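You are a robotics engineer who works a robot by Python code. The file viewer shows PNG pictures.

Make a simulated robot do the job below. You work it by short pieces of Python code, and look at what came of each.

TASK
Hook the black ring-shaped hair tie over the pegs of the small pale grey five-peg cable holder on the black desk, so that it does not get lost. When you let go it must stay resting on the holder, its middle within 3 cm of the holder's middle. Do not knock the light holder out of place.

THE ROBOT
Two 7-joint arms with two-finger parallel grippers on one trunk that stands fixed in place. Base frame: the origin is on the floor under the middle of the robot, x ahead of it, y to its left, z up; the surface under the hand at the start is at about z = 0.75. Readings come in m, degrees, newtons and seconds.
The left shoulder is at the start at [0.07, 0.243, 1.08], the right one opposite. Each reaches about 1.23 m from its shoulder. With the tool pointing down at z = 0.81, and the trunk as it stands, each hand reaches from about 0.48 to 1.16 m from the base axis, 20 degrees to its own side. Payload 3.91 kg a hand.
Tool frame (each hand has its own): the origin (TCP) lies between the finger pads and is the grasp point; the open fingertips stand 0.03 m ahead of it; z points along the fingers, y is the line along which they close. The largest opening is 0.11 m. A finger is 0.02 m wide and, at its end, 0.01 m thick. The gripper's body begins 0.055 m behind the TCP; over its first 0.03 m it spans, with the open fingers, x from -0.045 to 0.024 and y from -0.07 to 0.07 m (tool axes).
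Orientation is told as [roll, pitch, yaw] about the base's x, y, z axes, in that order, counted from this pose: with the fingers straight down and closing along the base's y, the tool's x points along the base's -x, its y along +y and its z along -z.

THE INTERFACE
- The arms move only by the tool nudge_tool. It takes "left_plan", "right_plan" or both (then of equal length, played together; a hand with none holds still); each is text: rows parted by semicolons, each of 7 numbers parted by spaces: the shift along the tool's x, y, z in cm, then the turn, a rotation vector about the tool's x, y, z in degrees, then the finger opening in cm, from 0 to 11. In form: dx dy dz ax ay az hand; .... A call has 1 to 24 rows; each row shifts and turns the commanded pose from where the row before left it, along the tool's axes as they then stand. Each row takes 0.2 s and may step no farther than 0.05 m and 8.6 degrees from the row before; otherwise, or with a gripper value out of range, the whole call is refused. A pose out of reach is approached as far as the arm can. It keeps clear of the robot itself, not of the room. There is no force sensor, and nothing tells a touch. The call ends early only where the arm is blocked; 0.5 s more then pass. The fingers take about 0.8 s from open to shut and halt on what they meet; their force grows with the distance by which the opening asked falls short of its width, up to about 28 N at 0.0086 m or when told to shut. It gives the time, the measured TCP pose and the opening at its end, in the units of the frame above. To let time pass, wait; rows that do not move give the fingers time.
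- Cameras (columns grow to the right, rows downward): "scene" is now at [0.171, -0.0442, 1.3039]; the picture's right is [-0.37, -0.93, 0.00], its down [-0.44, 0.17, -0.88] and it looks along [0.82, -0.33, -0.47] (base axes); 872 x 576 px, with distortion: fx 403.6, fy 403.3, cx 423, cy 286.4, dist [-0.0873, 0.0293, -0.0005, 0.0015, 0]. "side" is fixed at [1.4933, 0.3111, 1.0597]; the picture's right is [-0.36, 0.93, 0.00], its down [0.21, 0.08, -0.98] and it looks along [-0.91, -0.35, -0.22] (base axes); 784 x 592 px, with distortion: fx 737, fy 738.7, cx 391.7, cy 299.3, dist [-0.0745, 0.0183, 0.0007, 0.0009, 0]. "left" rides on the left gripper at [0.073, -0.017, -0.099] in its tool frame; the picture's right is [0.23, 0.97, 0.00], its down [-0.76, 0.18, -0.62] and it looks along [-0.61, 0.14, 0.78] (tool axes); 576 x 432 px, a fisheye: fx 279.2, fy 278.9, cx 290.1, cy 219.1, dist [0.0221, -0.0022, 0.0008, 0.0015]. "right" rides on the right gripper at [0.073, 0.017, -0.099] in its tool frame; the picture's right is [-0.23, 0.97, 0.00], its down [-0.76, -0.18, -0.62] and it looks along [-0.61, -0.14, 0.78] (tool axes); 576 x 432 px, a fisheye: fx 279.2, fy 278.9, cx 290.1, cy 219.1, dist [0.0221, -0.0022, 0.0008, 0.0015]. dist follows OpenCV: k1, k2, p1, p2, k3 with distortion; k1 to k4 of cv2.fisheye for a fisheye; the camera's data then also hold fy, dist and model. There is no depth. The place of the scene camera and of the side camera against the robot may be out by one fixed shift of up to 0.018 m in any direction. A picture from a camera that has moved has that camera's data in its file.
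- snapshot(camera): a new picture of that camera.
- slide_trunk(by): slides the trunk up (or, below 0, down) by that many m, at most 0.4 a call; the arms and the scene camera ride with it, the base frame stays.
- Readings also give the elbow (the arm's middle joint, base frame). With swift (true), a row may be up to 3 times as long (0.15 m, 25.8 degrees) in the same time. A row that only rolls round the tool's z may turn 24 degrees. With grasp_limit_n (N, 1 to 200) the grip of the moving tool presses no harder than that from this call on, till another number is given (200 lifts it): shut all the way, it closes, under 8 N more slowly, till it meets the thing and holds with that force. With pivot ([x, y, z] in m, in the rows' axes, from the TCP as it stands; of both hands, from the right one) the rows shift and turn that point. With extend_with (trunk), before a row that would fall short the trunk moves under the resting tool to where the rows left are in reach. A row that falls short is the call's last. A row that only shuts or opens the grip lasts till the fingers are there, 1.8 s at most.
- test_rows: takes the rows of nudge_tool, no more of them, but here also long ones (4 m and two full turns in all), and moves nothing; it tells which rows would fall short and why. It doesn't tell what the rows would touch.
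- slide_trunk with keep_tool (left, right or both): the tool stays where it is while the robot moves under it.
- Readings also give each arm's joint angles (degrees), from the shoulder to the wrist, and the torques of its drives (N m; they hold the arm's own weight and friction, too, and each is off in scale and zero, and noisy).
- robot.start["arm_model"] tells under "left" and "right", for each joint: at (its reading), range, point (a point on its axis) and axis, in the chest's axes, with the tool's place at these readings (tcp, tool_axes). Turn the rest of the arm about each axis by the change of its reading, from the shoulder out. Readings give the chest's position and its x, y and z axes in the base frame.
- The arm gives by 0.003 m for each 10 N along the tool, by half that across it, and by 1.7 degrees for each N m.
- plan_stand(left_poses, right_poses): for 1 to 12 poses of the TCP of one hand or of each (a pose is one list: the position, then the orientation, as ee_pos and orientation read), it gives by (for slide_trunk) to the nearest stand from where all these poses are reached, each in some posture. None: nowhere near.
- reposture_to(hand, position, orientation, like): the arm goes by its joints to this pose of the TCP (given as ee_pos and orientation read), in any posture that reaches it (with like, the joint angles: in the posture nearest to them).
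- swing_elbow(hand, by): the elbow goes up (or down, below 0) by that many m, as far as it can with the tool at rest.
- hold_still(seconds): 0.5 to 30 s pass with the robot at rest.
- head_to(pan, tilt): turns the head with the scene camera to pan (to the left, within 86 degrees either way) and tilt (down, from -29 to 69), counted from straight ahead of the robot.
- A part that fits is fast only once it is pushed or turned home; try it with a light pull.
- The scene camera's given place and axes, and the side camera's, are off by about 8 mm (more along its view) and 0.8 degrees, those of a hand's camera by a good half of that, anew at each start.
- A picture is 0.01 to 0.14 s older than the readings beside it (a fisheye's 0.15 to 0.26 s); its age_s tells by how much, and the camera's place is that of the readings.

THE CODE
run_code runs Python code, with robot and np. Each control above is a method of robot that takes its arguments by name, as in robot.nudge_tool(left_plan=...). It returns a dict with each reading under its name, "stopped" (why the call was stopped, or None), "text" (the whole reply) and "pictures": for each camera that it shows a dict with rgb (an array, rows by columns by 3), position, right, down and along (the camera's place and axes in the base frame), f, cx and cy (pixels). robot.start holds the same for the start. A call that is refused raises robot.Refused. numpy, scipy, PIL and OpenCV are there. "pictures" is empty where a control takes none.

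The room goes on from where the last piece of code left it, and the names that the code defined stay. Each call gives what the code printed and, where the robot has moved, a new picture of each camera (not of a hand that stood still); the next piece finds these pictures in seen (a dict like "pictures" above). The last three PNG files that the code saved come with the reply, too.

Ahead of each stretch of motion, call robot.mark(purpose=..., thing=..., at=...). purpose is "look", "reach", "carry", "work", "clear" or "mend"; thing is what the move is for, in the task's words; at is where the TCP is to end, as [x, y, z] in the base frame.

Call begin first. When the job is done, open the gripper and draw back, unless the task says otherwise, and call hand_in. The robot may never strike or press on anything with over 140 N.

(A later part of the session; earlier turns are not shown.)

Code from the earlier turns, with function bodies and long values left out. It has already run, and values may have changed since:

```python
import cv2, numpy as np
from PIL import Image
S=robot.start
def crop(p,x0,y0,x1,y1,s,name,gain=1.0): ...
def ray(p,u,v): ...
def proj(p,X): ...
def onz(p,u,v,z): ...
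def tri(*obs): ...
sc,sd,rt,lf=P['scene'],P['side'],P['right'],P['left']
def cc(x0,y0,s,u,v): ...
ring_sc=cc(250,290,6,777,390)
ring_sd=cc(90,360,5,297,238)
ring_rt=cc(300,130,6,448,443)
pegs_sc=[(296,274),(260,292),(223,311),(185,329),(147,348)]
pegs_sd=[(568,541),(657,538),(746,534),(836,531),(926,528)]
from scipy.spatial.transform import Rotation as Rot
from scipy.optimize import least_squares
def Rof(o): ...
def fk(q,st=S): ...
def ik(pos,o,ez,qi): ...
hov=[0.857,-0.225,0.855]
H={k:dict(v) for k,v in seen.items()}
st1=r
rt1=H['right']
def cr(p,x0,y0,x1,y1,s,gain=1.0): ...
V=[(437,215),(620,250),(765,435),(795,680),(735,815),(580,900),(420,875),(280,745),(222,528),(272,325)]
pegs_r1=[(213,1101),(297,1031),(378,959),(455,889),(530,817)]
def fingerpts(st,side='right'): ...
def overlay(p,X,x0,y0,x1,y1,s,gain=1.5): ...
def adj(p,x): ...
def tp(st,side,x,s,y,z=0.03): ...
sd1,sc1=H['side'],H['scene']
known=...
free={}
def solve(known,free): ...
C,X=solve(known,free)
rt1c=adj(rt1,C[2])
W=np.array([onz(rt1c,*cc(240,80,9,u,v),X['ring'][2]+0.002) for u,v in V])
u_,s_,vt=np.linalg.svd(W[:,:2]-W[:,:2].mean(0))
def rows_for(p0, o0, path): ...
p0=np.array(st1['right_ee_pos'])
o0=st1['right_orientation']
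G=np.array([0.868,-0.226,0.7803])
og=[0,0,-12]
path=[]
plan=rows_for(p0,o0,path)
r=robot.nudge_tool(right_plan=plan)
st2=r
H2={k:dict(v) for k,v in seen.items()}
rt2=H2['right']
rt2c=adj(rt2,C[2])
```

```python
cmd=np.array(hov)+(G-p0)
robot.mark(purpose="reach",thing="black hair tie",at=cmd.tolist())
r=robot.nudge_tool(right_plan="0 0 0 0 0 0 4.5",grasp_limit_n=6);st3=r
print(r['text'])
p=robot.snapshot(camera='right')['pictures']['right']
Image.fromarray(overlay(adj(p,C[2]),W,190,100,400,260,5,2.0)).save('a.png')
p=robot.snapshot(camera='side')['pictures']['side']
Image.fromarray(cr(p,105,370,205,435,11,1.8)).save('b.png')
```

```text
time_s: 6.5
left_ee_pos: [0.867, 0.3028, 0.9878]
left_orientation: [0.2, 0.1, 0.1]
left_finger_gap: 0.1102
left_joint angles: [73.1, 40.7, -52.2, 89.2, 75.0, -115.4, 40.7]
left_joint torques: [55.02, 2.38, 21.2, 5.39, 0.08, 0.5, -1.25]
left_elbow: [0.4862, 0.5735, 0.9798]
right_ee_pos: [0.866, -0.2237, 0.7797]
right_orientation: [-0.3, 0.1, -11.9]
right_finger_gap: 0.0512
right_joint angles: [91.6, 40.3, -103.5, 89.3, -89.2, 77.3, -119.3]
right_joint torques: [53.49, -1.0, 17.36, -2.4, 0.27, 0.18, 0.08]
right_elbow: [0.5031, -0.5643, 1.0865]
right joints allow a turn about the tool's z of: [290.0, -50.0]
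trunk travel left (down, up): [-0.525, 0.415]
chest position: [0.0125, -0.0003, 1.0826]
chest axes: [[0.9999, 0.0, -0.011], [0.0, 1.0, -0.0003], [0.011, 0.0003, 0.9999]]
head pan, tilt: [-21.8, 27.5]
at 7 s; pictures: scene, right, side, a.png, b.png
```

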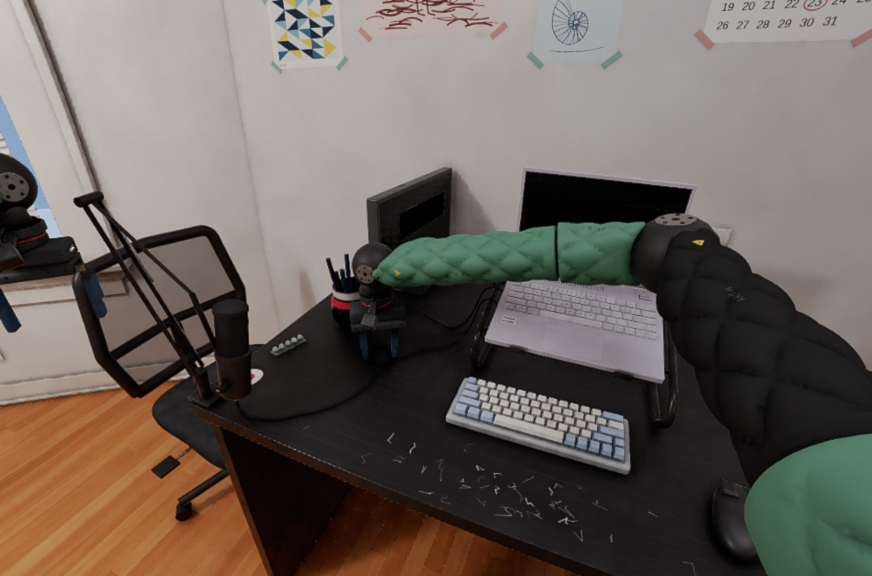

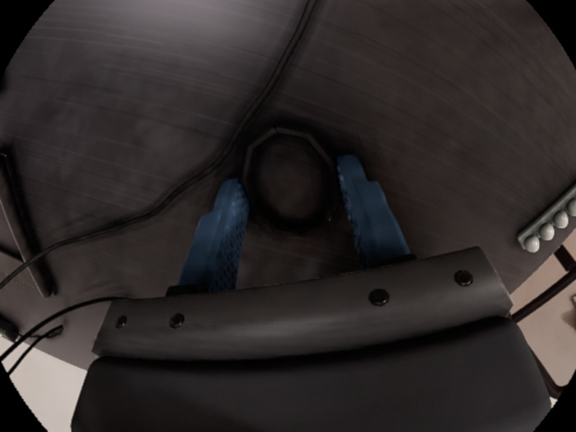

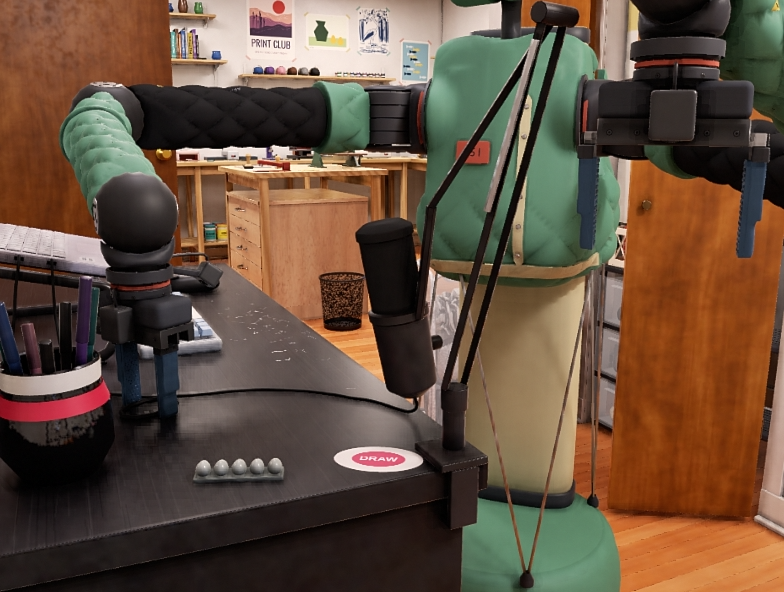

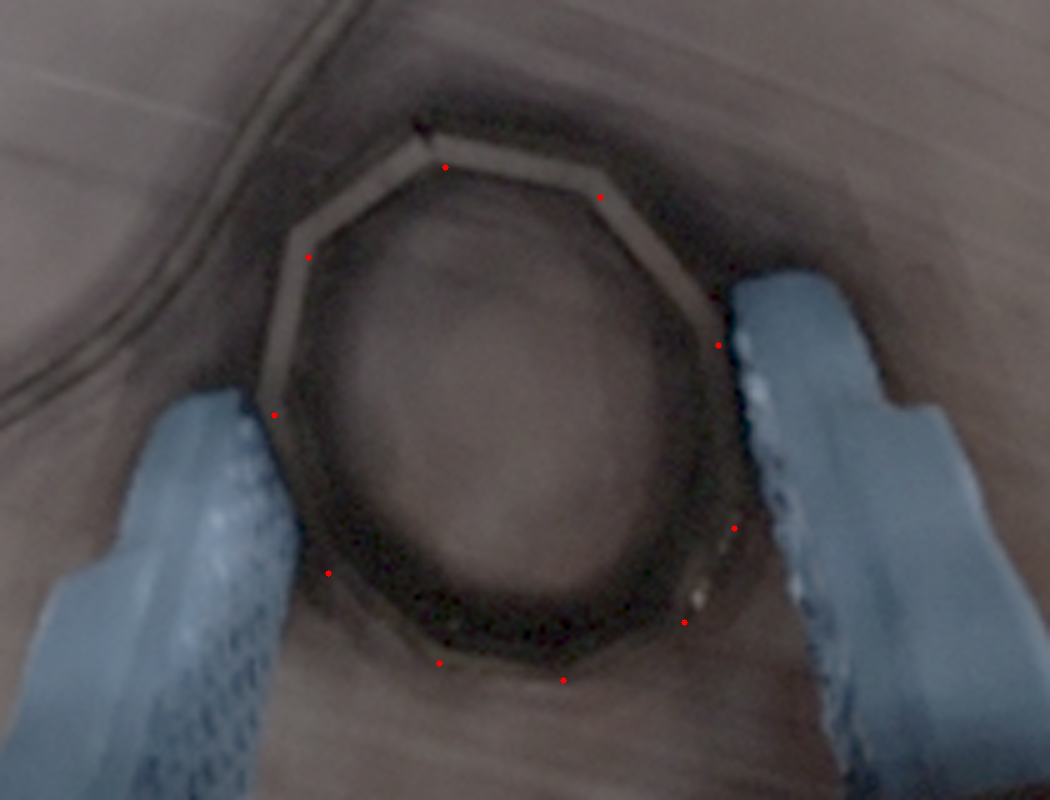

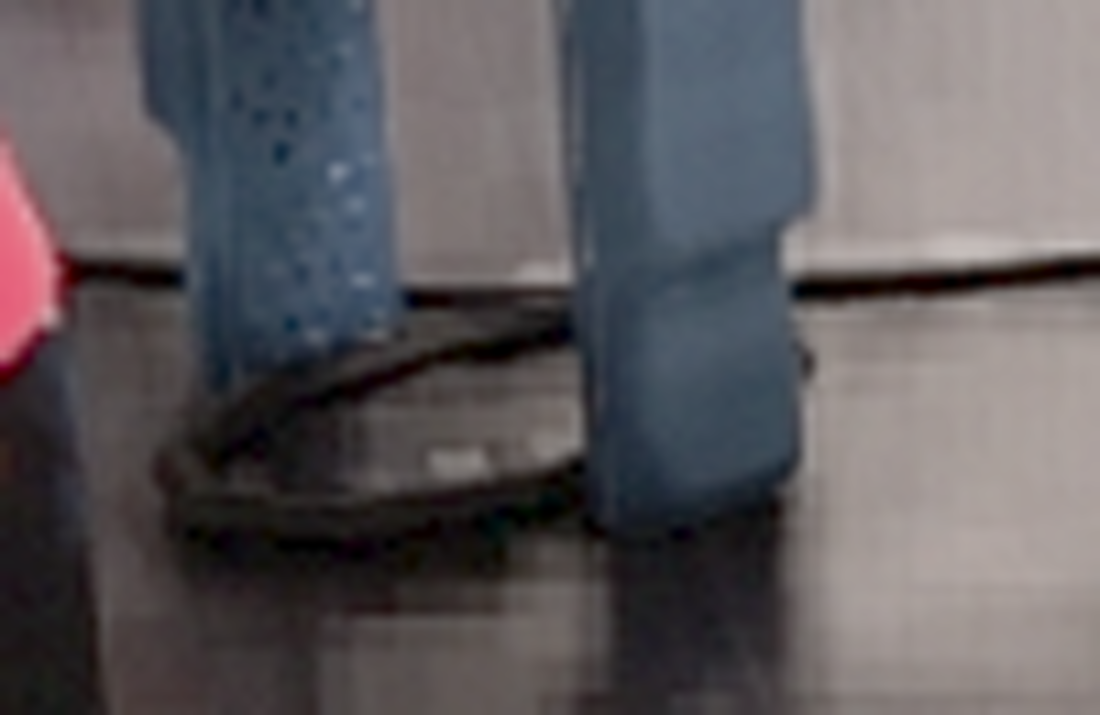

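```python
from scipy.interpolate import CubicSpline
pegs=np.array([X['peg%d'%i] for i in range(5)])
ax=(pegs[4]-pegs[0]);ax[2]=0;pitch=np.linalg.norm(ax)/4;ax/=np.linalg.norm(ax)
yawH=np.degrees(np.arctan2(-ax[1],-ax[0]));print(pitch,yawH)
T=(pegs[2]+pegs[3])/2+ax*0.003;T[2]=0.812
wp=np.array([[*cmd,-12],[0.868,-0.219,0.806,-12.5],[0.89,-0.172,0.83,-21],[0.93,-0.105,0.832,-41],[0.96,-0.048,0.824,-59],[*T,yawH]])
tt=np.array([0,2.2,4.5,7.3,10,13])
cs=CubicSpline(tt,wp,bc_type='clamped')
path=[(cs(t)[:3],[0,0,cs(t)[3]],4.5) for t in range(1,14)]
def boxpts(lo,hi):
    g=[np.linspace(a,b,6) for a,b in zip(lo,hi)];return np.array(np.meshgrid(*g)).reshape(3,-1).T
hand=np.vstack([boxpts([-.045,-.03,-.11],[.025,.03,-.055]),boxpts([-.025,-.078,-.11],[.025,.078,-.055]),boxpts([.05,-.005,-.135],[.1,.04,-.09]),boxpts([-.045,-.045,-.24],[.045,.045,-.11]),boxpts([-.036,-.04,-.055],[.036,.04,.03])])
obst={'mic':([0.797,0.066,0.79],[0.814,0.04,0.96],0.03),'cup':([1.027,-0.205,0.78],[1.027,-0.205,0.85],0.056),'pen':([1.02,-0.18,0.85],[1.017,-0.157,0.933],0.007),'pen2':([1.0,-0.19,0.85],[0.985,-0.18,0.92],0.007),'boom':([0.856,0.13,0.76],[0.893,0.21,1.14],0.025),'boom2':([0.842,0.097,0.98],[0.893,0.21,1.14],0.015),'boom3':([0.842,0.097,0.98],[0.83,0.09,0.85],0.015)}
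def clear(p,o):
    Q=p+hand@Rof(o).T;out={}
    for k,(a,b,rr) in obst.items():
        a=np.array(a);b=np.array(b);t=np.clip((Q-a)@(b-a)/((b-a)@(b-a)),0,1)
        out[k]=round(float(np.linalg.norm(Q-a-t[:,None]*(b-a),axis=1).min()-rr),3)
    return out
for p,o,g in path: print(p,round(o[2],1),clear(p,o))
print(clear(T-[0,0,0.02],[0,0,yawH]))
plan=rows_for(cmd,og,path);print(plan)
print(robot.test_rows(right_plan=plan)['text'])
```

```text
0.016067241041383063 -63.97837684324061
[ 0.8661 -0.2246  0.7879] -11.8 {'mic': 0.166, 'cup': 0.055, 'pen': 0.094, 'pen2': 0.059, 'boom': 0.259, 'boom2': 0.239, 'boom3': 0.22}
[ 0.8673 -0.2209  0.8029] -12.2 {'mic': 0.16, 'cup': 0.054, 'pen': 0.093, 'pen2': 0.058, 'boom': 0.259, 'boom2': 0.231, 'boom3': 0.216}
[ 0.8732 -0.2067  0.8169] -14.3 {'mic': 0.147, 'cup': 0.05, 'pen': 0.084, 'pen2': 0.051, 'boom': 0.248, 'boom2': 0.215, 'boom3': 0.204}
[ 0.8836 -0.1843  0.8267] -18.4 {'mic': 0.125, 'cup': 0.047, 'pen': 0.07, 'pen2': 0.043, 'boom': 0.228, 'boom2': 0.193, 'boom3': 0.186}
[ 0.8968 -0.1598  0.8321] -24.0 {'mic': 0.093, 'cup': 0.044, 'pen': 0.058, 'pen2': 0.037, 'boom': 0.209, 'boom2': 0.166, 'boom3': 0.162}
[ 0.9112 -0.1359  0.8335] -31.0 {'mic': 0.066, 'cup': 0.042, 'pen': 0.05, 'pen2': 0.034, 'boom': 0.186, 'boom2': 0.133, 'boom3': 0.129}
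[ 0.9258 -0.1122  0.8325] -38.6 {'mic': 0.053, 'cup': 0.043, 'pen': 0.047, 'pen2': 0.037, 'boom': 0.154, 'boom2': 0.105, 'boom3': 0.103}
[ 0.9393 -0.0883  0.8306] -46.4 {'mic': 0.049, 'cup': 0.05, 'pen': 0.052, 'pen2': 0.046, 'boom': 0.127, 'boom2': 0.089, 'boom3': 0.088}
[ 0.951  -0.0659  0.8279] -53.5 {'mic': 0.049, 'cup': 0.061, 'pen': 0.061, 'pen2': 0.061, 'boom': 0.109, 'boom2': 0.082, 'boom3': 0.081}
[ 0.96  -0.048  0.824] -59.0 {'mic': 0.06, 'cup': 0.072, 'pen': 0.071, 'pen2': 0.075, 'boom': 0.1, 'boom2': 0.075, 'boom3': 0.073}
[ 0.9658 -0.0368  0.8188] -62.2 {'mic': 0.071, 'cup': 0.079, 'pen': 0.078, 'pen2': 0.084, 'boom': 0.094, 'boom2': 0.076, 'boom3': 0.073}
[ 0.9687 -0.0313  0.8141] -63.7 {'mic': 0.078, 'cup': 0.082, 'pen': 0.083, 'pen2': 0.089, 'boom': 0.089, 'boom2': 0.078, 'boom3': 0.075}
[ 0.9695 -0.0299  0.812 ] -64.0 {'mic': 0.078, 'cup': 0.083, 'pen': 0.084, 'pen2': 0.09, 'boom': 0.088, 'boom2': 0.079, 'boom3': 0.075}
{'mic': 0.077, 'cup': 0.082, 'pen': 0.083, 'pen2': 0.09, 'boom': 0.085, 'boom2': 0.088, 'boom3': 0.076}
0.035 -0.051 -0.717 0.000 0.000 -0.154 4.500; -0.033 0.387 -1.503 0.000 0.000 0.396 4.500; -0.278 1.513 -1.398 0.000 0.000 2.101 4.500; -0.459 2.427 -0.986 0.000 0.000 4.008 4.500; -0.478 2.744 -0.535 0.000 0.000 5.682 4.500; -0.344 2.771 -0.142 0.000 0.000 6.955 4.500; -0.025 2.782 0.099 0.000 0.000 7.661 4.500; 0.434 2.714 0.195 0.000 0.000 7.774 4.500; 0.816 2.388 0.268 0.000 0.000 7.089 4.500; 0.904 1.786 0.391 0.000 0.000 5.487 4.500; 0.665 1.071 0.520 0.000 0.000 3.237 4.500; 0.347 0.516 0.473 0.000 0.000 1.424 4.500; 0.092 0.139 0.207 0.000 0.000 0.317 4.500
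every row is in reach
at 7 s; pictures: scene, side
```

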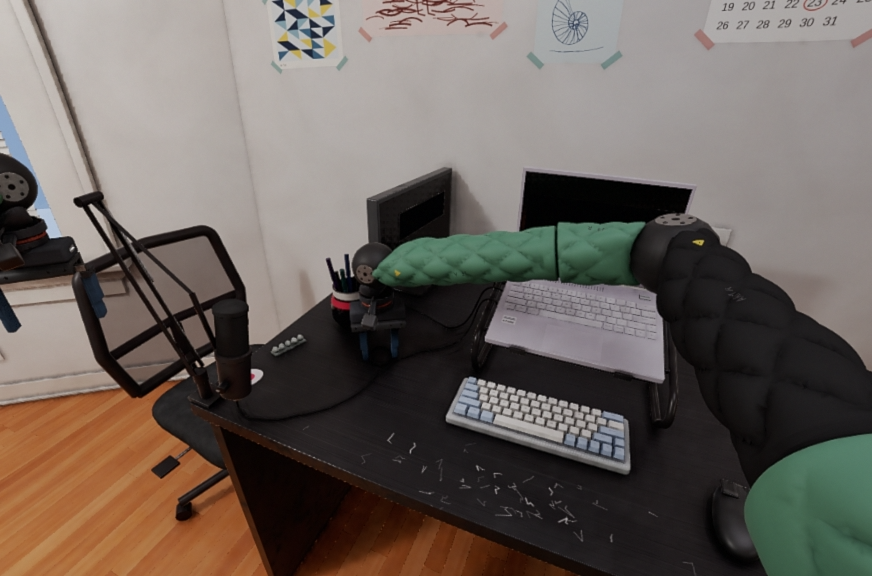

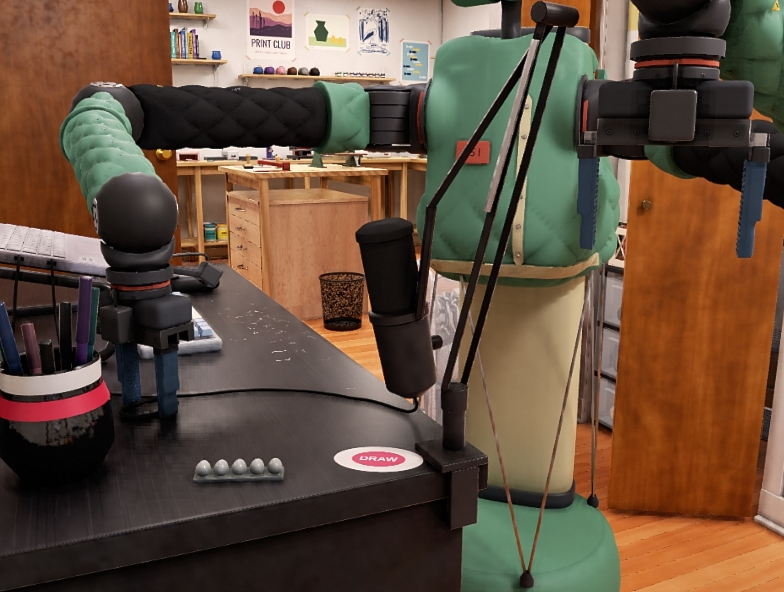

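```python
robot.mark(purpose="carry",thing="black hair tie",at=T.tolist())
r=robot.nudge_tool(right_plan=plan);st4=r;cmd=T.copy();ocmd=[0,0,yawH]
print(r['text'])
H4={k:robot.snapshot(camera=k)['pictures'][k] for k in('right','side')}
Image.fromarray(overlay(adj(H4['right'],C[2]),pegs,190,60,400,260,5,1.6)).save('a.png')
Image.fromarray(overlay(adj(H4['side'],C[0]),pegs,175,400,305,500,9,1.6)).save('b.png')
```

```text
time_s: 10.0
left_ee_pos: [0.8669, 0.3046, 0.988]
left_orientation: [0.1, 0.1, 0.1]
left_finger_gap: 0.1102
left_joint angles: [73.1, 40.6, -52.1, 89.3, 75.0, -115.5, 40.8]
left_joint torques: [54.23, 2.09, 21.85, 5.48, 0.17, 0.38, -1.24]
left_elbow: [0.4859, 0.5729, 0.9811]
right_ee_pos: [0.9704, -0.0291, 0.8121]
right_orientation: [0.1, -0.3, -63.7]
right_finger_gap: 0.0512
right_joint angles: [92.0, 17.3, -102.1, 65.6, -84.2, 79.8, -68.7]
right_joint torques: [63.2, 0.23, 16.2, -3.67, 0.23, 0.06, 0.1]
right_elbow: [0.5949, -0.3701, 1.0932]
right joints allow a turn about the tool's z of: [240.0, -100.0]
trunk travel left (down, up): [-0.525, 0.415]
chest position: [0.0141, 0.0027, 1.0828]
chest axes: [[0.9999, 0.0, -0.0119], [-0.0001, 1.0, -0.0019], [0.0119, 0.0019, 0.9999]]
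head pan, tilt: [-21.8, 27.5]
at 10 s; pictures: scene, right, side, a.png, b.png
```

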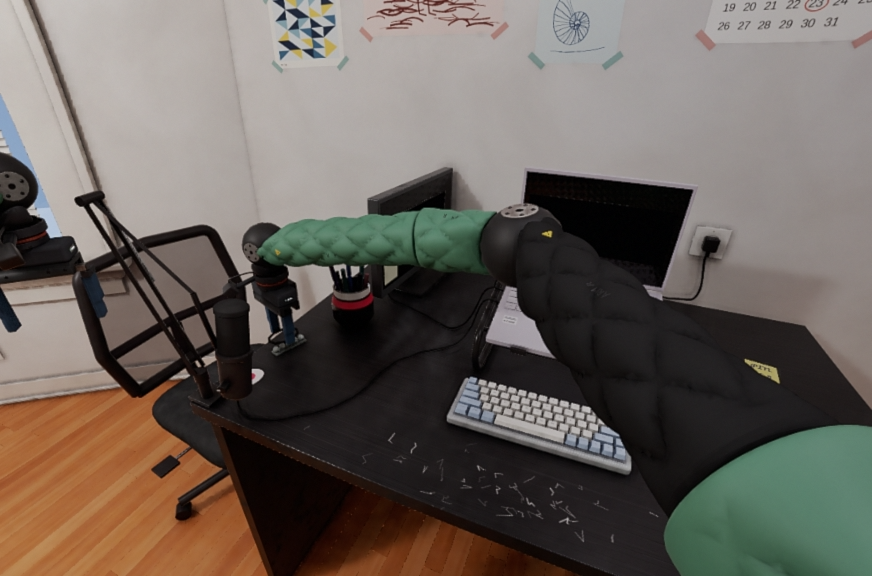

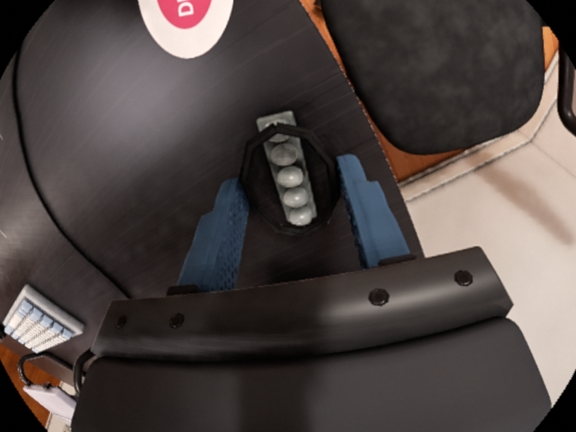

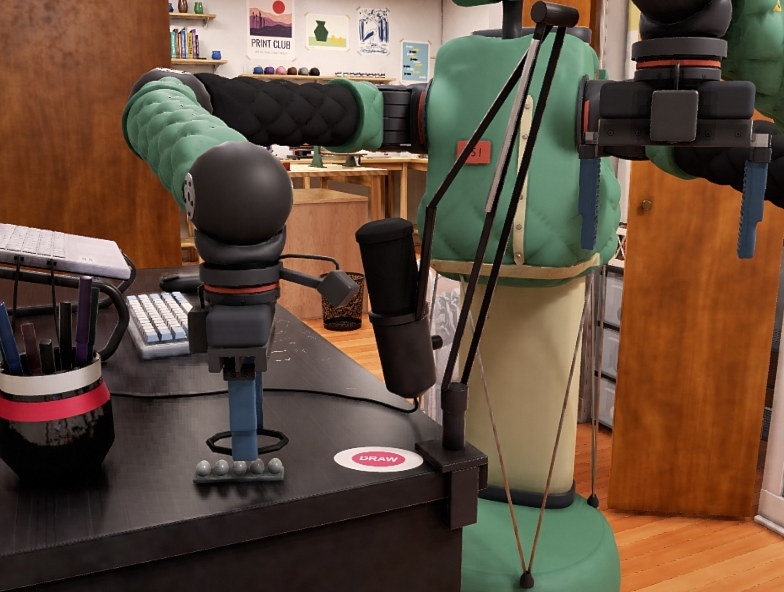

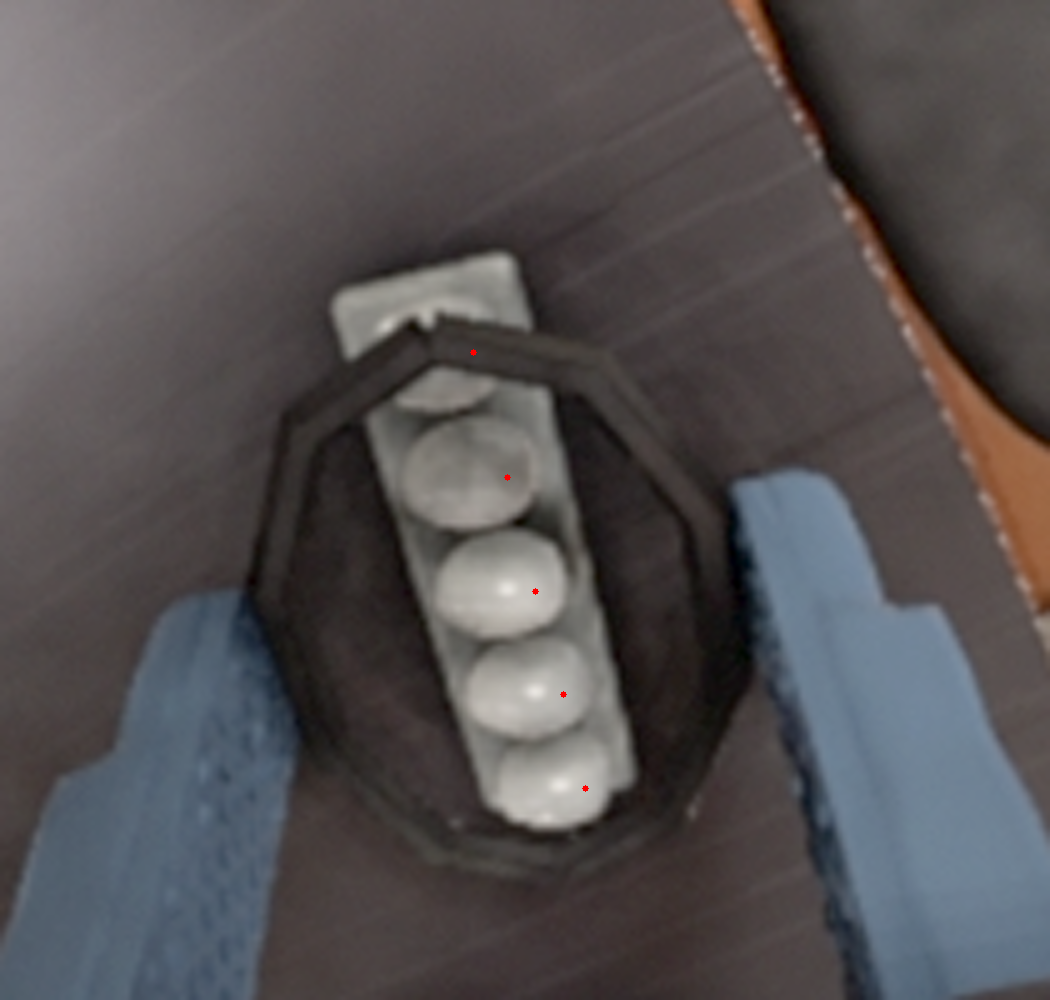

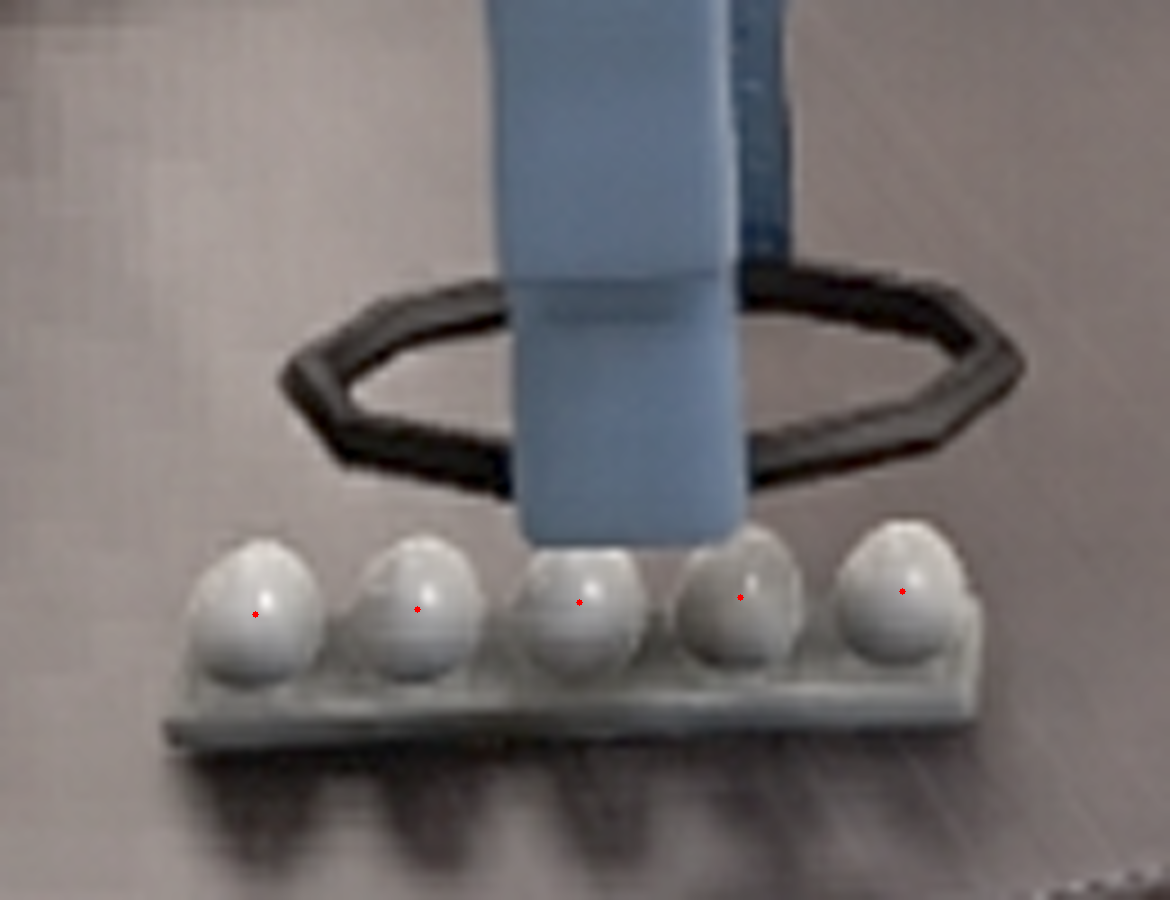

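```python
rt4,sd4=H4['right'],H4['side']
pegs_r4=[(553,781),(528,689),(501,584),(470,473),(437,356)]
free2={k:list(v) for k,v in free.items()}
for i,c in enumerate(pegs_r4): free2['peg%d'%i].append((2,rt4,cc(190,60,5,*c)))
free2['vnear']=[(2,rt4,cc(190,60,5,430,340)),(0,sd4,cc(175,400,9,993,362))]
free2['vfar']=[(2,rt4,cc(190,60,5,560,858)),(0,sd4,cc(175,400,9,312,382))]
known2=known+[(0,sd4,tp(st4,'right',0,1,.01),cc(175,400,9,634,548))]
C2,X2=solve(known2,free2)
# relative measure from these two pictures only
a4,b4=adj(rt4,C2[2]),adj(sd4,C2[0])
pg=np.array([tri((a4,*cc(190,60,5,*c)),(b4,*cc(90,360,5,*b)))[0] for c,b in zip(pegs_r4,pegs_sd)])
vn=tri((a4,*cc(190,60,5,430,340)),(b4,*cc(175,400,9,993,362)));vf=tri((a4,*cc(190,60,5,560,858)),(b4,*cc(175,400,9,312,382)))
print(pg,vn,vf)
ax=pg[4]-pg[0];ax[2]=0;ax/=np.linalg.norm(ax);lat=np.cross([0,0,1],ax);mid=pg.mean(0)
Bh=np.stack([ax,lat,[0,0,1]])
print('axis',np.degrees(np.arctan2(-ax[1],-ax[0])))
print('near',Bh@(vn[0]-mid),'far',Bh@(vf[0]-mid),'tcp',Bh@(np.array(st4['right_ee_pos'])-mid))
zr=(vn[0][2]+vf[0][2])/2
for uv in [(595,375),(710,515),(735,690),(675,800),(440,845),(320,735),(268,590),(302,422)]:
    print(Bh@(onz(a4,*cc(190,60,5,*uv),zr)-mid))
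print('peg top',[Bh@(tri((a4,*cc(190,60,5,*c)),(b4,*cc(175,400,9,*b)))[0]-mid) for c,b in [((553,790),(262,540)),((528,695),(425,536))]])
```

```text
[[-0.0032  0.0074  0.0048 -0.0005  0.0002  0.0012]
 [-0.0033  0.0041  0.0052 -0.0006  0.0095 -0.0048]
 [-0.0004 -0.0022  0.0012 -0.0101 -0.0008 -0.0077]
 [-0.0005 -0.     -0.0005  0.0004 -0.0011 -0.0003]]
[ 0.9 -0.5  0.7 -0.4  0.5  0.2 -0.4 -0.1 -0.1  0.5  0.2  0.1 -2.1 -0.
 -0.5 -0.2  0.1  0.4 -1.4  0.9 -0.9 -0.5 -0.3 -0.2  0.3 -1.2 -0.4 -0.3
 -0.7 -1.2  0.4 -0.1 -0.9  0.6 -1.6  1.8 -0.1  1.4 -0.9 -1.1 -0.4  1.5
  0.3  0.8  0.1 -0.3  0.1 -1.   0.8  0.6  0.4  0.6  0.2 -0.6 -0.2 -0.9
  0.8  0.3  0.4  0.4  0.5 -0.3 -0.1 -0.8  0.7  0.5  0.7  0.4  0.  -0.5
  0.1 -0.9  0.7  0.1  1.   0.3 -0.8 -0.8 -0.  -0.4  0.3 -0.7 -0.  -1.7
 -0.1  1.1  0.5  3.3 -0.7 -1.9  0.2 -0.  -0.3  0.1 -0.1 -0.  -0.4 -0.2
 -0.2 -0.2 -0.1  0.  -0.2 -0.4 -0.1  0.2 -0.  -0.  -0.  -0.  -0.   0.8
  0.9  0.8]
peg0 [ 0.985  -0.069   0.7594] [0.0004 0.0005 0.0006]
peg1 [ 0.9779 -0.0547  0.7595] [0.0004 0.0005 0.0006]
peg2 [ 0.9708 -0.0402  0.7595] [0.0004 0.0005 0.0006]
peg3 [ 0.9637 -0.0261  0.7596] [0.0004 0.0005 0.0006]
peg4 [ 0.9566 -0.0121  0.7597] [0.0004 0.0005 0.0006]
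ring [ 0.8663 -0.2258  0.7514] [0.0006 0.0005 0.0008]
sticker [0.8876 0.0613 0.7476] [0.0015 0.0009 0.001 ]
lap [ 0.6991 -0.381   0.8643] [0.0021 0.0018 0.0024]
boom [0.8982 0.2129 1.1405] [0.0176 0.0039 0.0032]
vnear [ 0.9546 -0.0012  0.7848] [0.0004 0.0005 0.0008]
vfar [ 0.9829 -0.0615  0.7839] [0.0004 0.0007 0.0007]
[[ 0.9847 -0.0692  0.7589]
 [ 0.9776 -0.055   0.7589]
 [ 0.9706 -0.0405  0.7591]
 [ 0.9634 -0.0263  0.7591]
 [ 0.9564 -0.0122  0.7592]] (array([ 0.9546, -0.0012,  0.7848]), [0.0, 0.0]) (array([ 0.9829, -0.0617,  0.7841]), [0.0006, 0.0006])
axis -63.63000708894645
near [ 0.0424 -0.0032  0.0258] far [-0.0243 -0.0018  0.025 ] tcp [ 0.0104 -0.005   0.053 ]
[ 0.0354 -0.0174  0.0254]
[ 0.0182 -0.0258  0.0254]
[-0.0036 -0.0254  0.0254]
[-0.0175 -0.0167  0.0254]
[-0.0181  0.0114  0.0254]
[0.0005 0.0203 0.0254]
[0.0198 0.02   0.0254]
[0.0371 0.0109 0.0254]
peg top [array([-0.0298, -0.0003,  0.0069]), array([-0.0137, -0.0004,  0.0071])]
at 10 s; pictures: none, as the robot has not moved
```

```python
d=lat*0.0022+ax*0.0005
T2=cmd+d+[0,0,-0.018];o2=[0,0,yawH+1.0]
path=[(cmd+d*0.6+[0,0,-0.005],[0,0,yawH+0.6],4.5),(cmd+d+[0,0,-0.011],o2,4.5),(cmd+d+[0,0,-0.0155],o2,4.5),(T2,o2,4.5)]
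robot.mark(purpose="carry",thing="black hair tie",at=T2.tolist())
r=robot.nudge_tool(right_plan=rows_for(cmd,ocmd,path));st5=r;cmd=T2.copy();ocmd=o2
print(r['text'],cmd)
H5={k:robot.snapshot(camera=k)['pictures'][k] for k in('right','side')}
Image.fromarray(overlay(adj(H5['right'],C2[2]),pg,190,80,400,280,5,1.6)).save('a.png')
Image.fromarray(overlay(adj(H5['side'],C2[0]),pg,175,420,305,500,9,1.6)).save('b.png')
```

```text
time_s: 11.1
left_ee_pos: [0.8669, 0.3046, 0.988]
left_orientation: [0.1, 0.1, 0.1]
left_finger_gap: 0.1102
left_joint angles: [73.1, 40.6, -52.1, 89.3, 75.0, -115.5, 40.8]
left_joint torques: [54.49, 2.61, 21.35, 6.03, 0.13, 0.3, -1.21]
left_elbow: [0.4859, 0.5729, 0.9811]
right_ee_pos: [0.9672, -0.0309, 0.7945]
right_orientation: [-0.1, -0.3, -63.2]
right_finger_gap: 0.0512
right_joint angles: [91.0, 17.4, -102.4, 65.6, -84.8, 79.0, -69.1]
right_joint torques: [63.05, 0.75, 15.97, -3.72, 0.15, 0.07, 0.11]
right_elbow: [0.5977, -0.3667, 1.0838]
right joints allow a turn about the tool's z of: [240.0, -100.0]
trunk travel left (down, up): [-0.525, 0.415]
chest position: [0.0142, 0.0027, 1.0828]
chest axes: [[0.9999, 0.0, -0.012], [0.0, 1.0, -0.0019], [0.012, 0.0019, 0.9999]]
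head pan, tilt: [-21.8, 27.5] [ 0.9673 -0.0304  0.794 ]
at 11 s; pictures: scene, right, side, a.png, b.png
```

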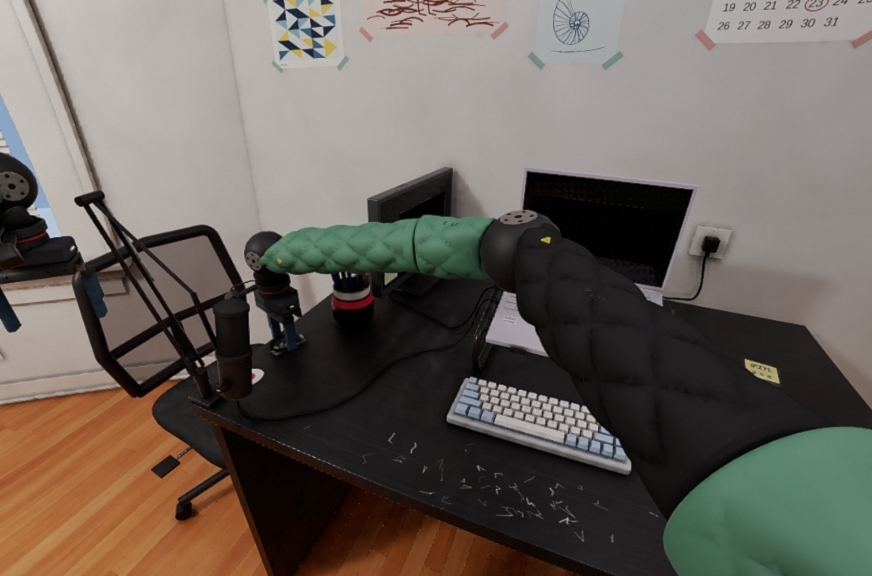

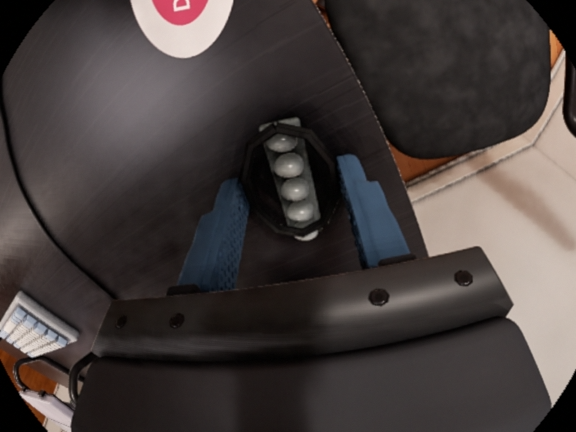

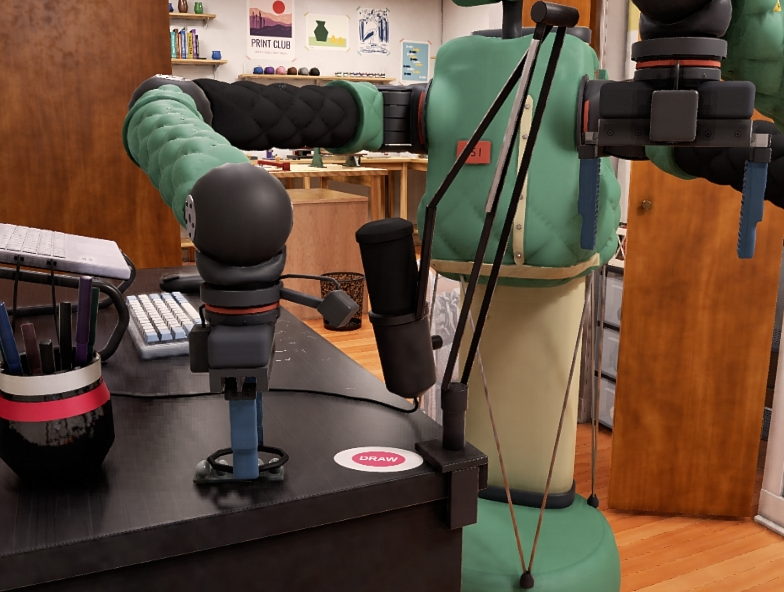

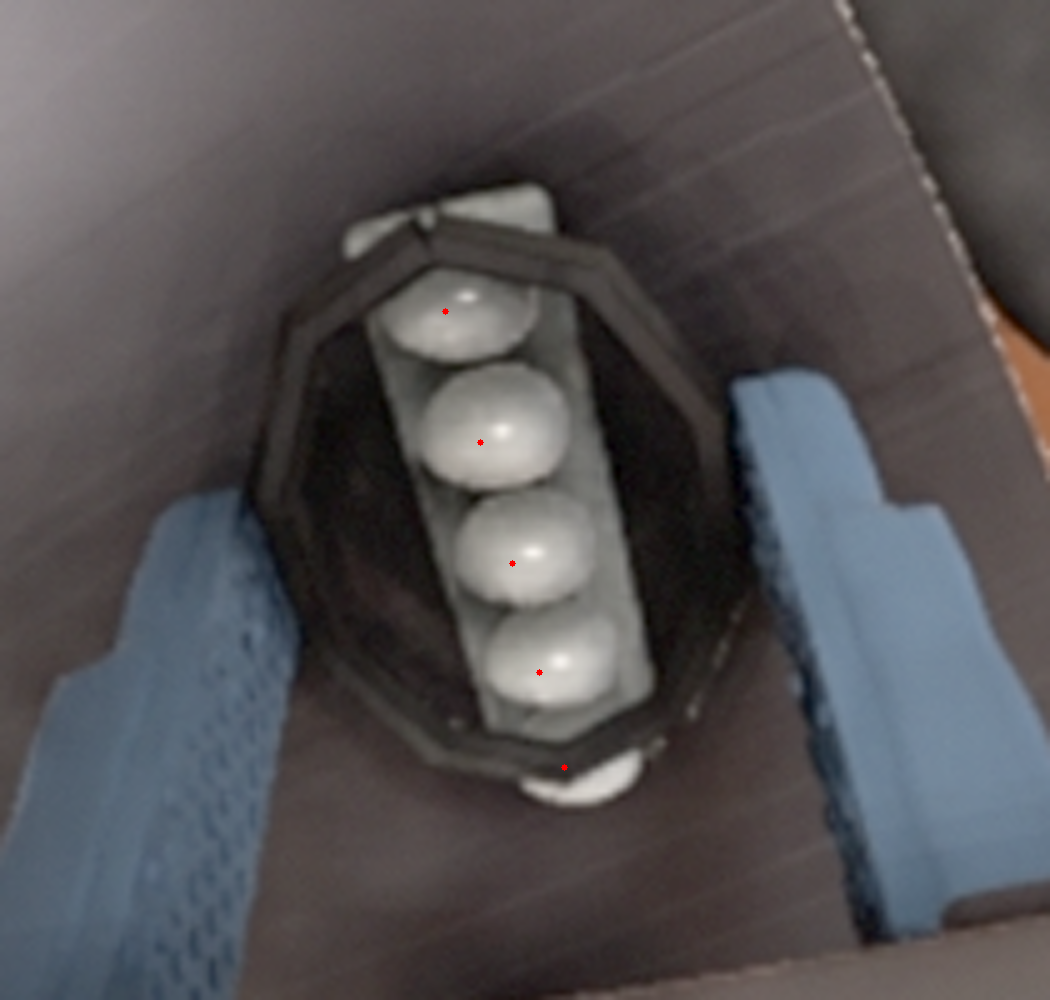

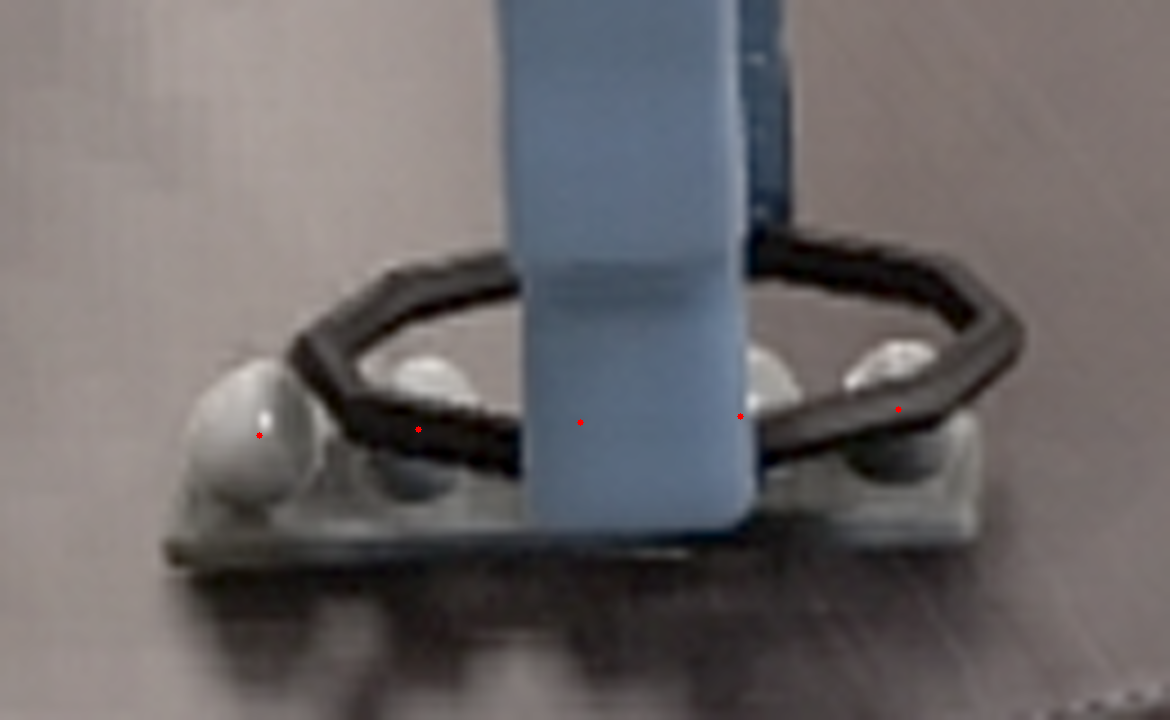

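```python
a5,b5=adj(H5['right'],C2[2]),adj(H5['side'],C2[0])
pr=[(550,656),(524,547),(494,427),(458,297)]
pg5=np.array([tri((a5,*cc(190,80,5,*c)),(b5,*cc(90,360,5,*b)))[0] for c,b in zip(pr,pegs_sd[1:])])
print([Bh@(p-mid) for p in pg5])
vn5=tri((a5,*cc(190,80,5,430,240)),(b5,*cc(175,420,9,994,334)));vf5=tri((a5,*cc(190,80,5,562,760)),(b5,*cc(175,420,9,320,356)))
print(Bh@(vn5[0]-mid),vn5[1],Bh@(vf5[0]-mid),vf5[1])
```

```text
[array([-0.0151, -0.0014, -0.0001]), array([ 0.0009, -0.0016,  0.0003]), array([ 0.0169, -0.0018,  0.0005]), array([ 0.0327, -0.0016,  0.0006])]
[ 0.0422 -0.0014  0.0085] [0.0004, 0.0004] [-0.0245 -0.0008  0.0079] [0.0008, 0.0008]
at 11 s; pictures: none, as the robot has not moved
```

```python
T3=cmd+ax*0.001-lat*0.0003+[0,0,-0.0022]
robot.mark(purpose="carry",thing="black hair tie",at=T3.tolist())
r=robot.nudge_tool(right_plan=rows_for(cmd,ocmd,[(T3,ocmd,4.5)]));cmd=T3.copy()
print(r['right_ee_pos'],r['right_finger_gap'],r['stopped'])
robot.mark(purpose="clear",thing="black hair tie",at=T3.tolist())
r=robot.nudge_tool(right_plan="0 0 0 0 0 0 7.2");st6=r
print(r['right_ee_pos'],r['right_finger_gap'],r['stopped'])
H6={k:robot.snapshot(camera=k)['pictures'][k] for k in('right','side')}
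Image.fromarray(cr(H6['right'],190,80,400,280,5,1.6)).save('a.png')
Image.fromarray(overlay(adj(H6['side'],C2[0]),pg,175,420,305,500,9,1.6)).save('b.png')
```

```text
[0.9665, -0.0291, 0.7933] 0.0512 None
[0.9676, -0.029, 0.7923] 0.0722 None
at 13 s; pictures: scene, right, side, a.png, b.png
```

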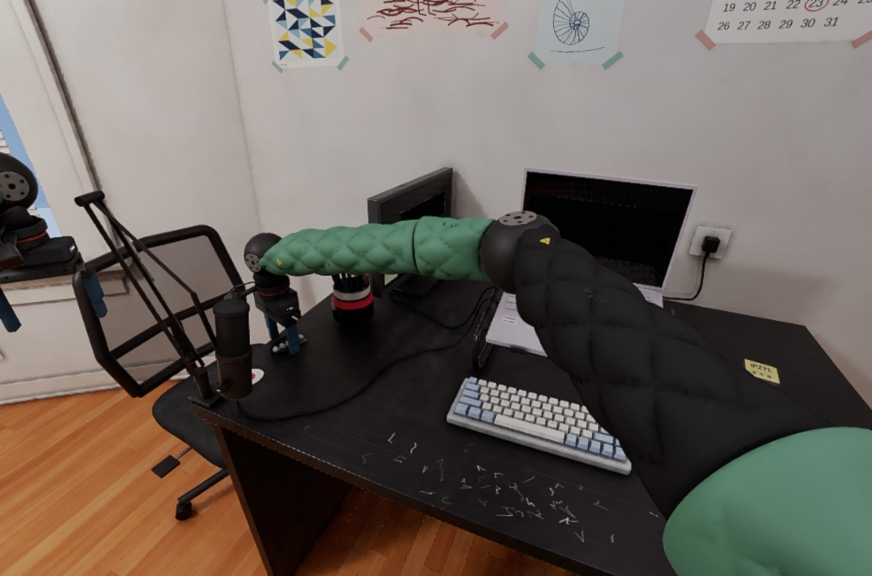

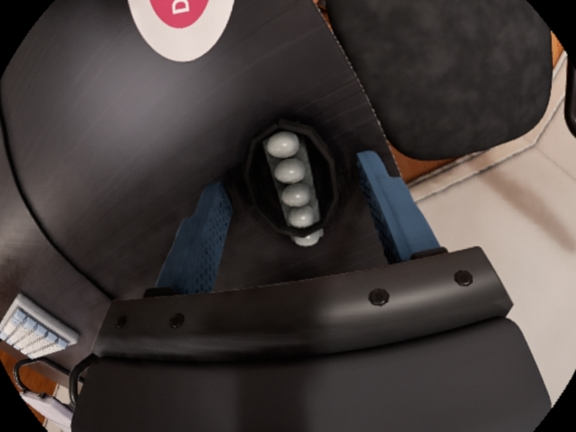

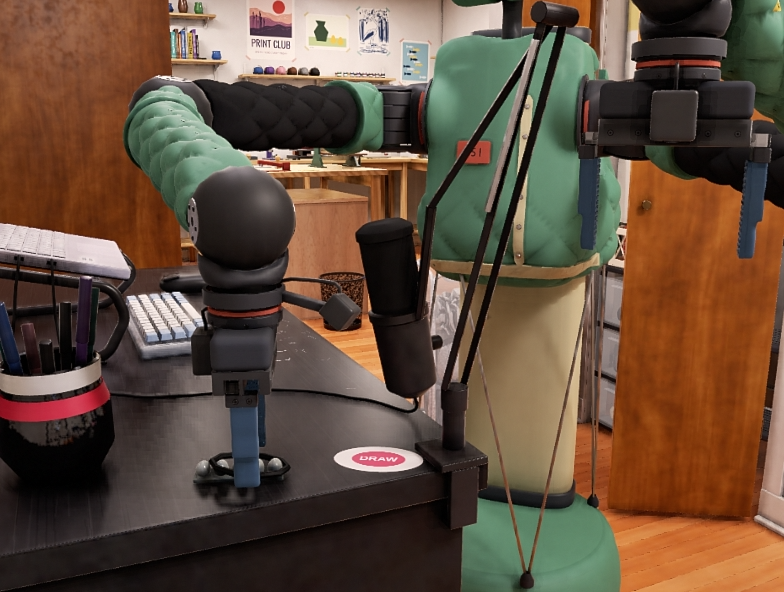

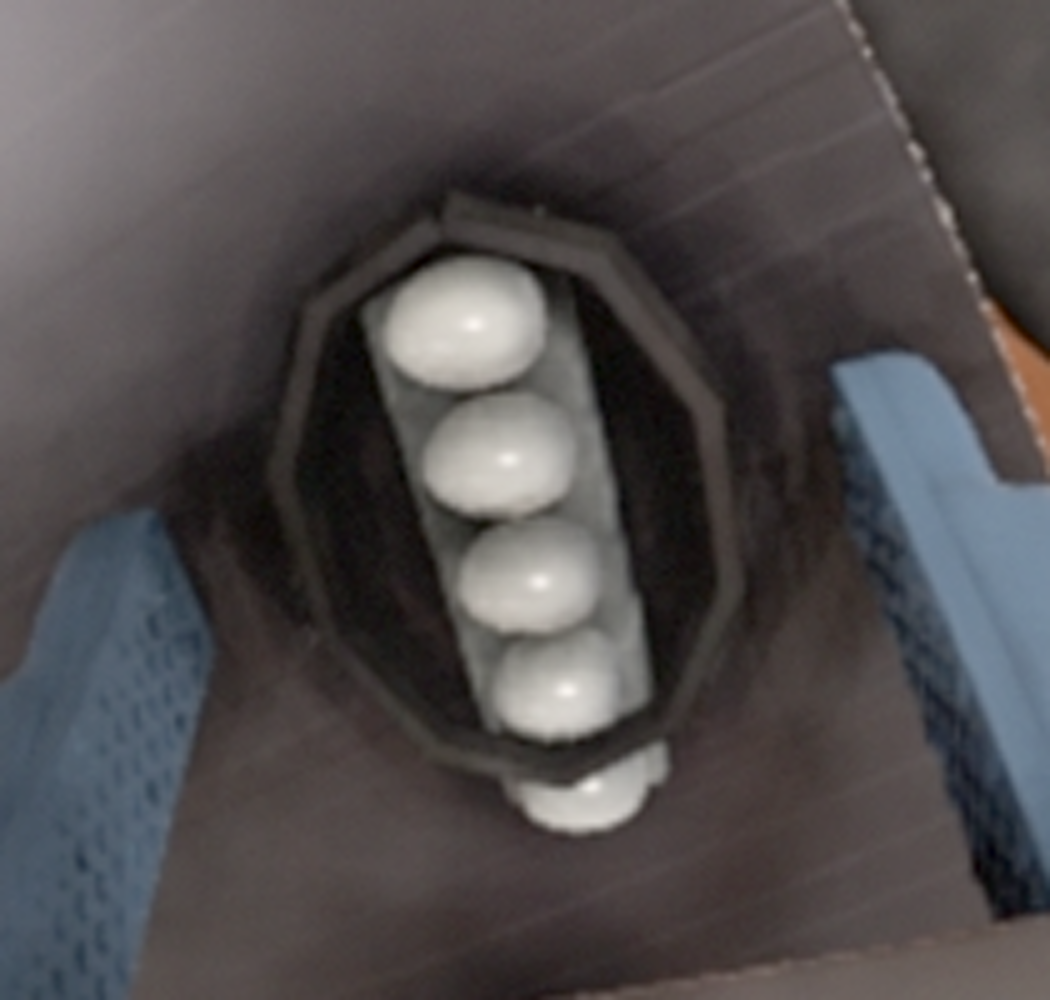

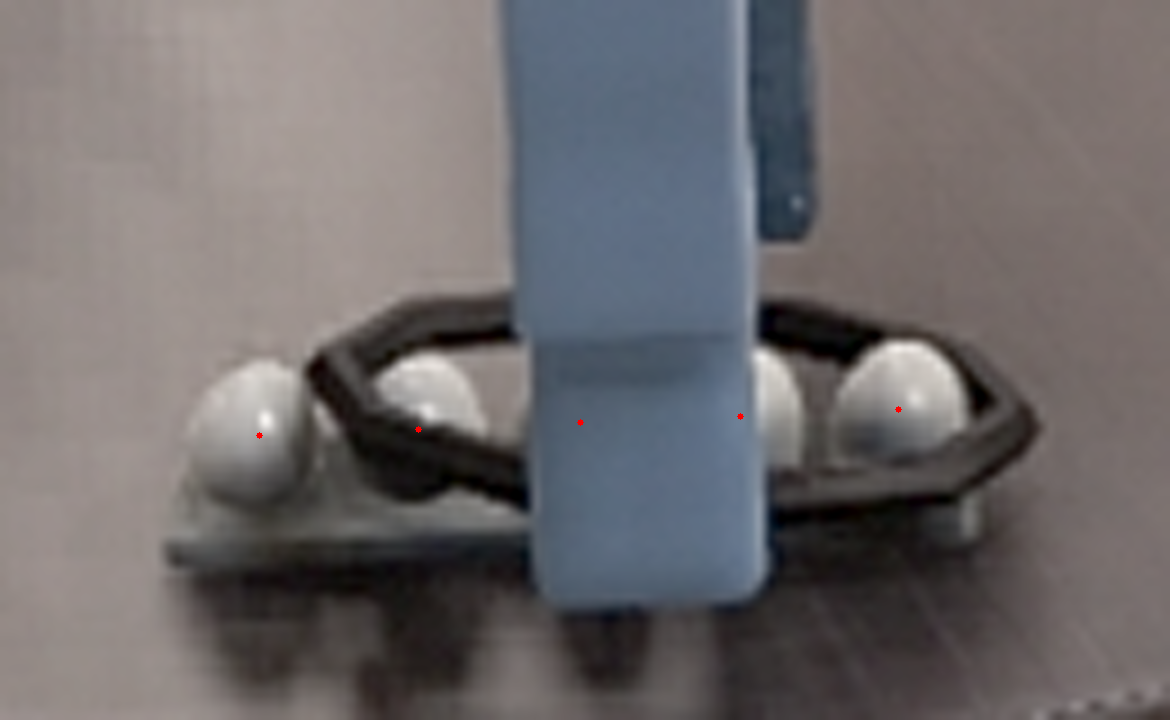

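```python
T4=cmd+[0,0,0.13]
print(clear(T4,ocmd),clear(cmd+[0,0,.07],ocmd))
path=[(cmd+[0,0,z],ocmd,g) for z,g in [(0.01,7.2),(0.032,7.2),(0.064,8.5),(0.097,9.5),(0.12,9.5),(0.13,9.5)]]
robot.mark(purpose="clear",thing="black hair tie",at=T4.tolist())
r=robot.nudge_tool(right_plan=rows_for(cmd,ocmd,path));cmd=T4.copy()
print(r['right_ee_pos'],r['right_finger_gap'],r['stopped'])
H7={k:robot.snapshot(camera=k)['pictures'][k] for k in('right','side','scene')}
Image.fromarray(cr(H7['right'],220,50,340,170,8,1.6)).save('a.png')
Image.fromarray(overlay(adj(H7['side'],C2[0]),pg,175,420,305,500,9,1.6)).save('b.png')
Image.fromarray(cr(H7['scene'],250,310,330,375,12,1.8)).save('c.png')
```

```text
{'mic': 0.081, 'cup': 0.097, 'pen': 0.094, 'pen2': 0.1, 'boom': 0.102, 'boom2': 0.073, 'boom3': 0.076} {'mic': 0.075, 'cup': 0.092, 'pen': 0.085, 'pen2': 0.093, 'boom': 0.094, 'boom2': 0.07, 'boom3': 0.07}
[0.966, -0.0286, 0.9231] 0.0953 None
at 14 s; pictures: scene, right, side, a.png, b.png, c.png
```

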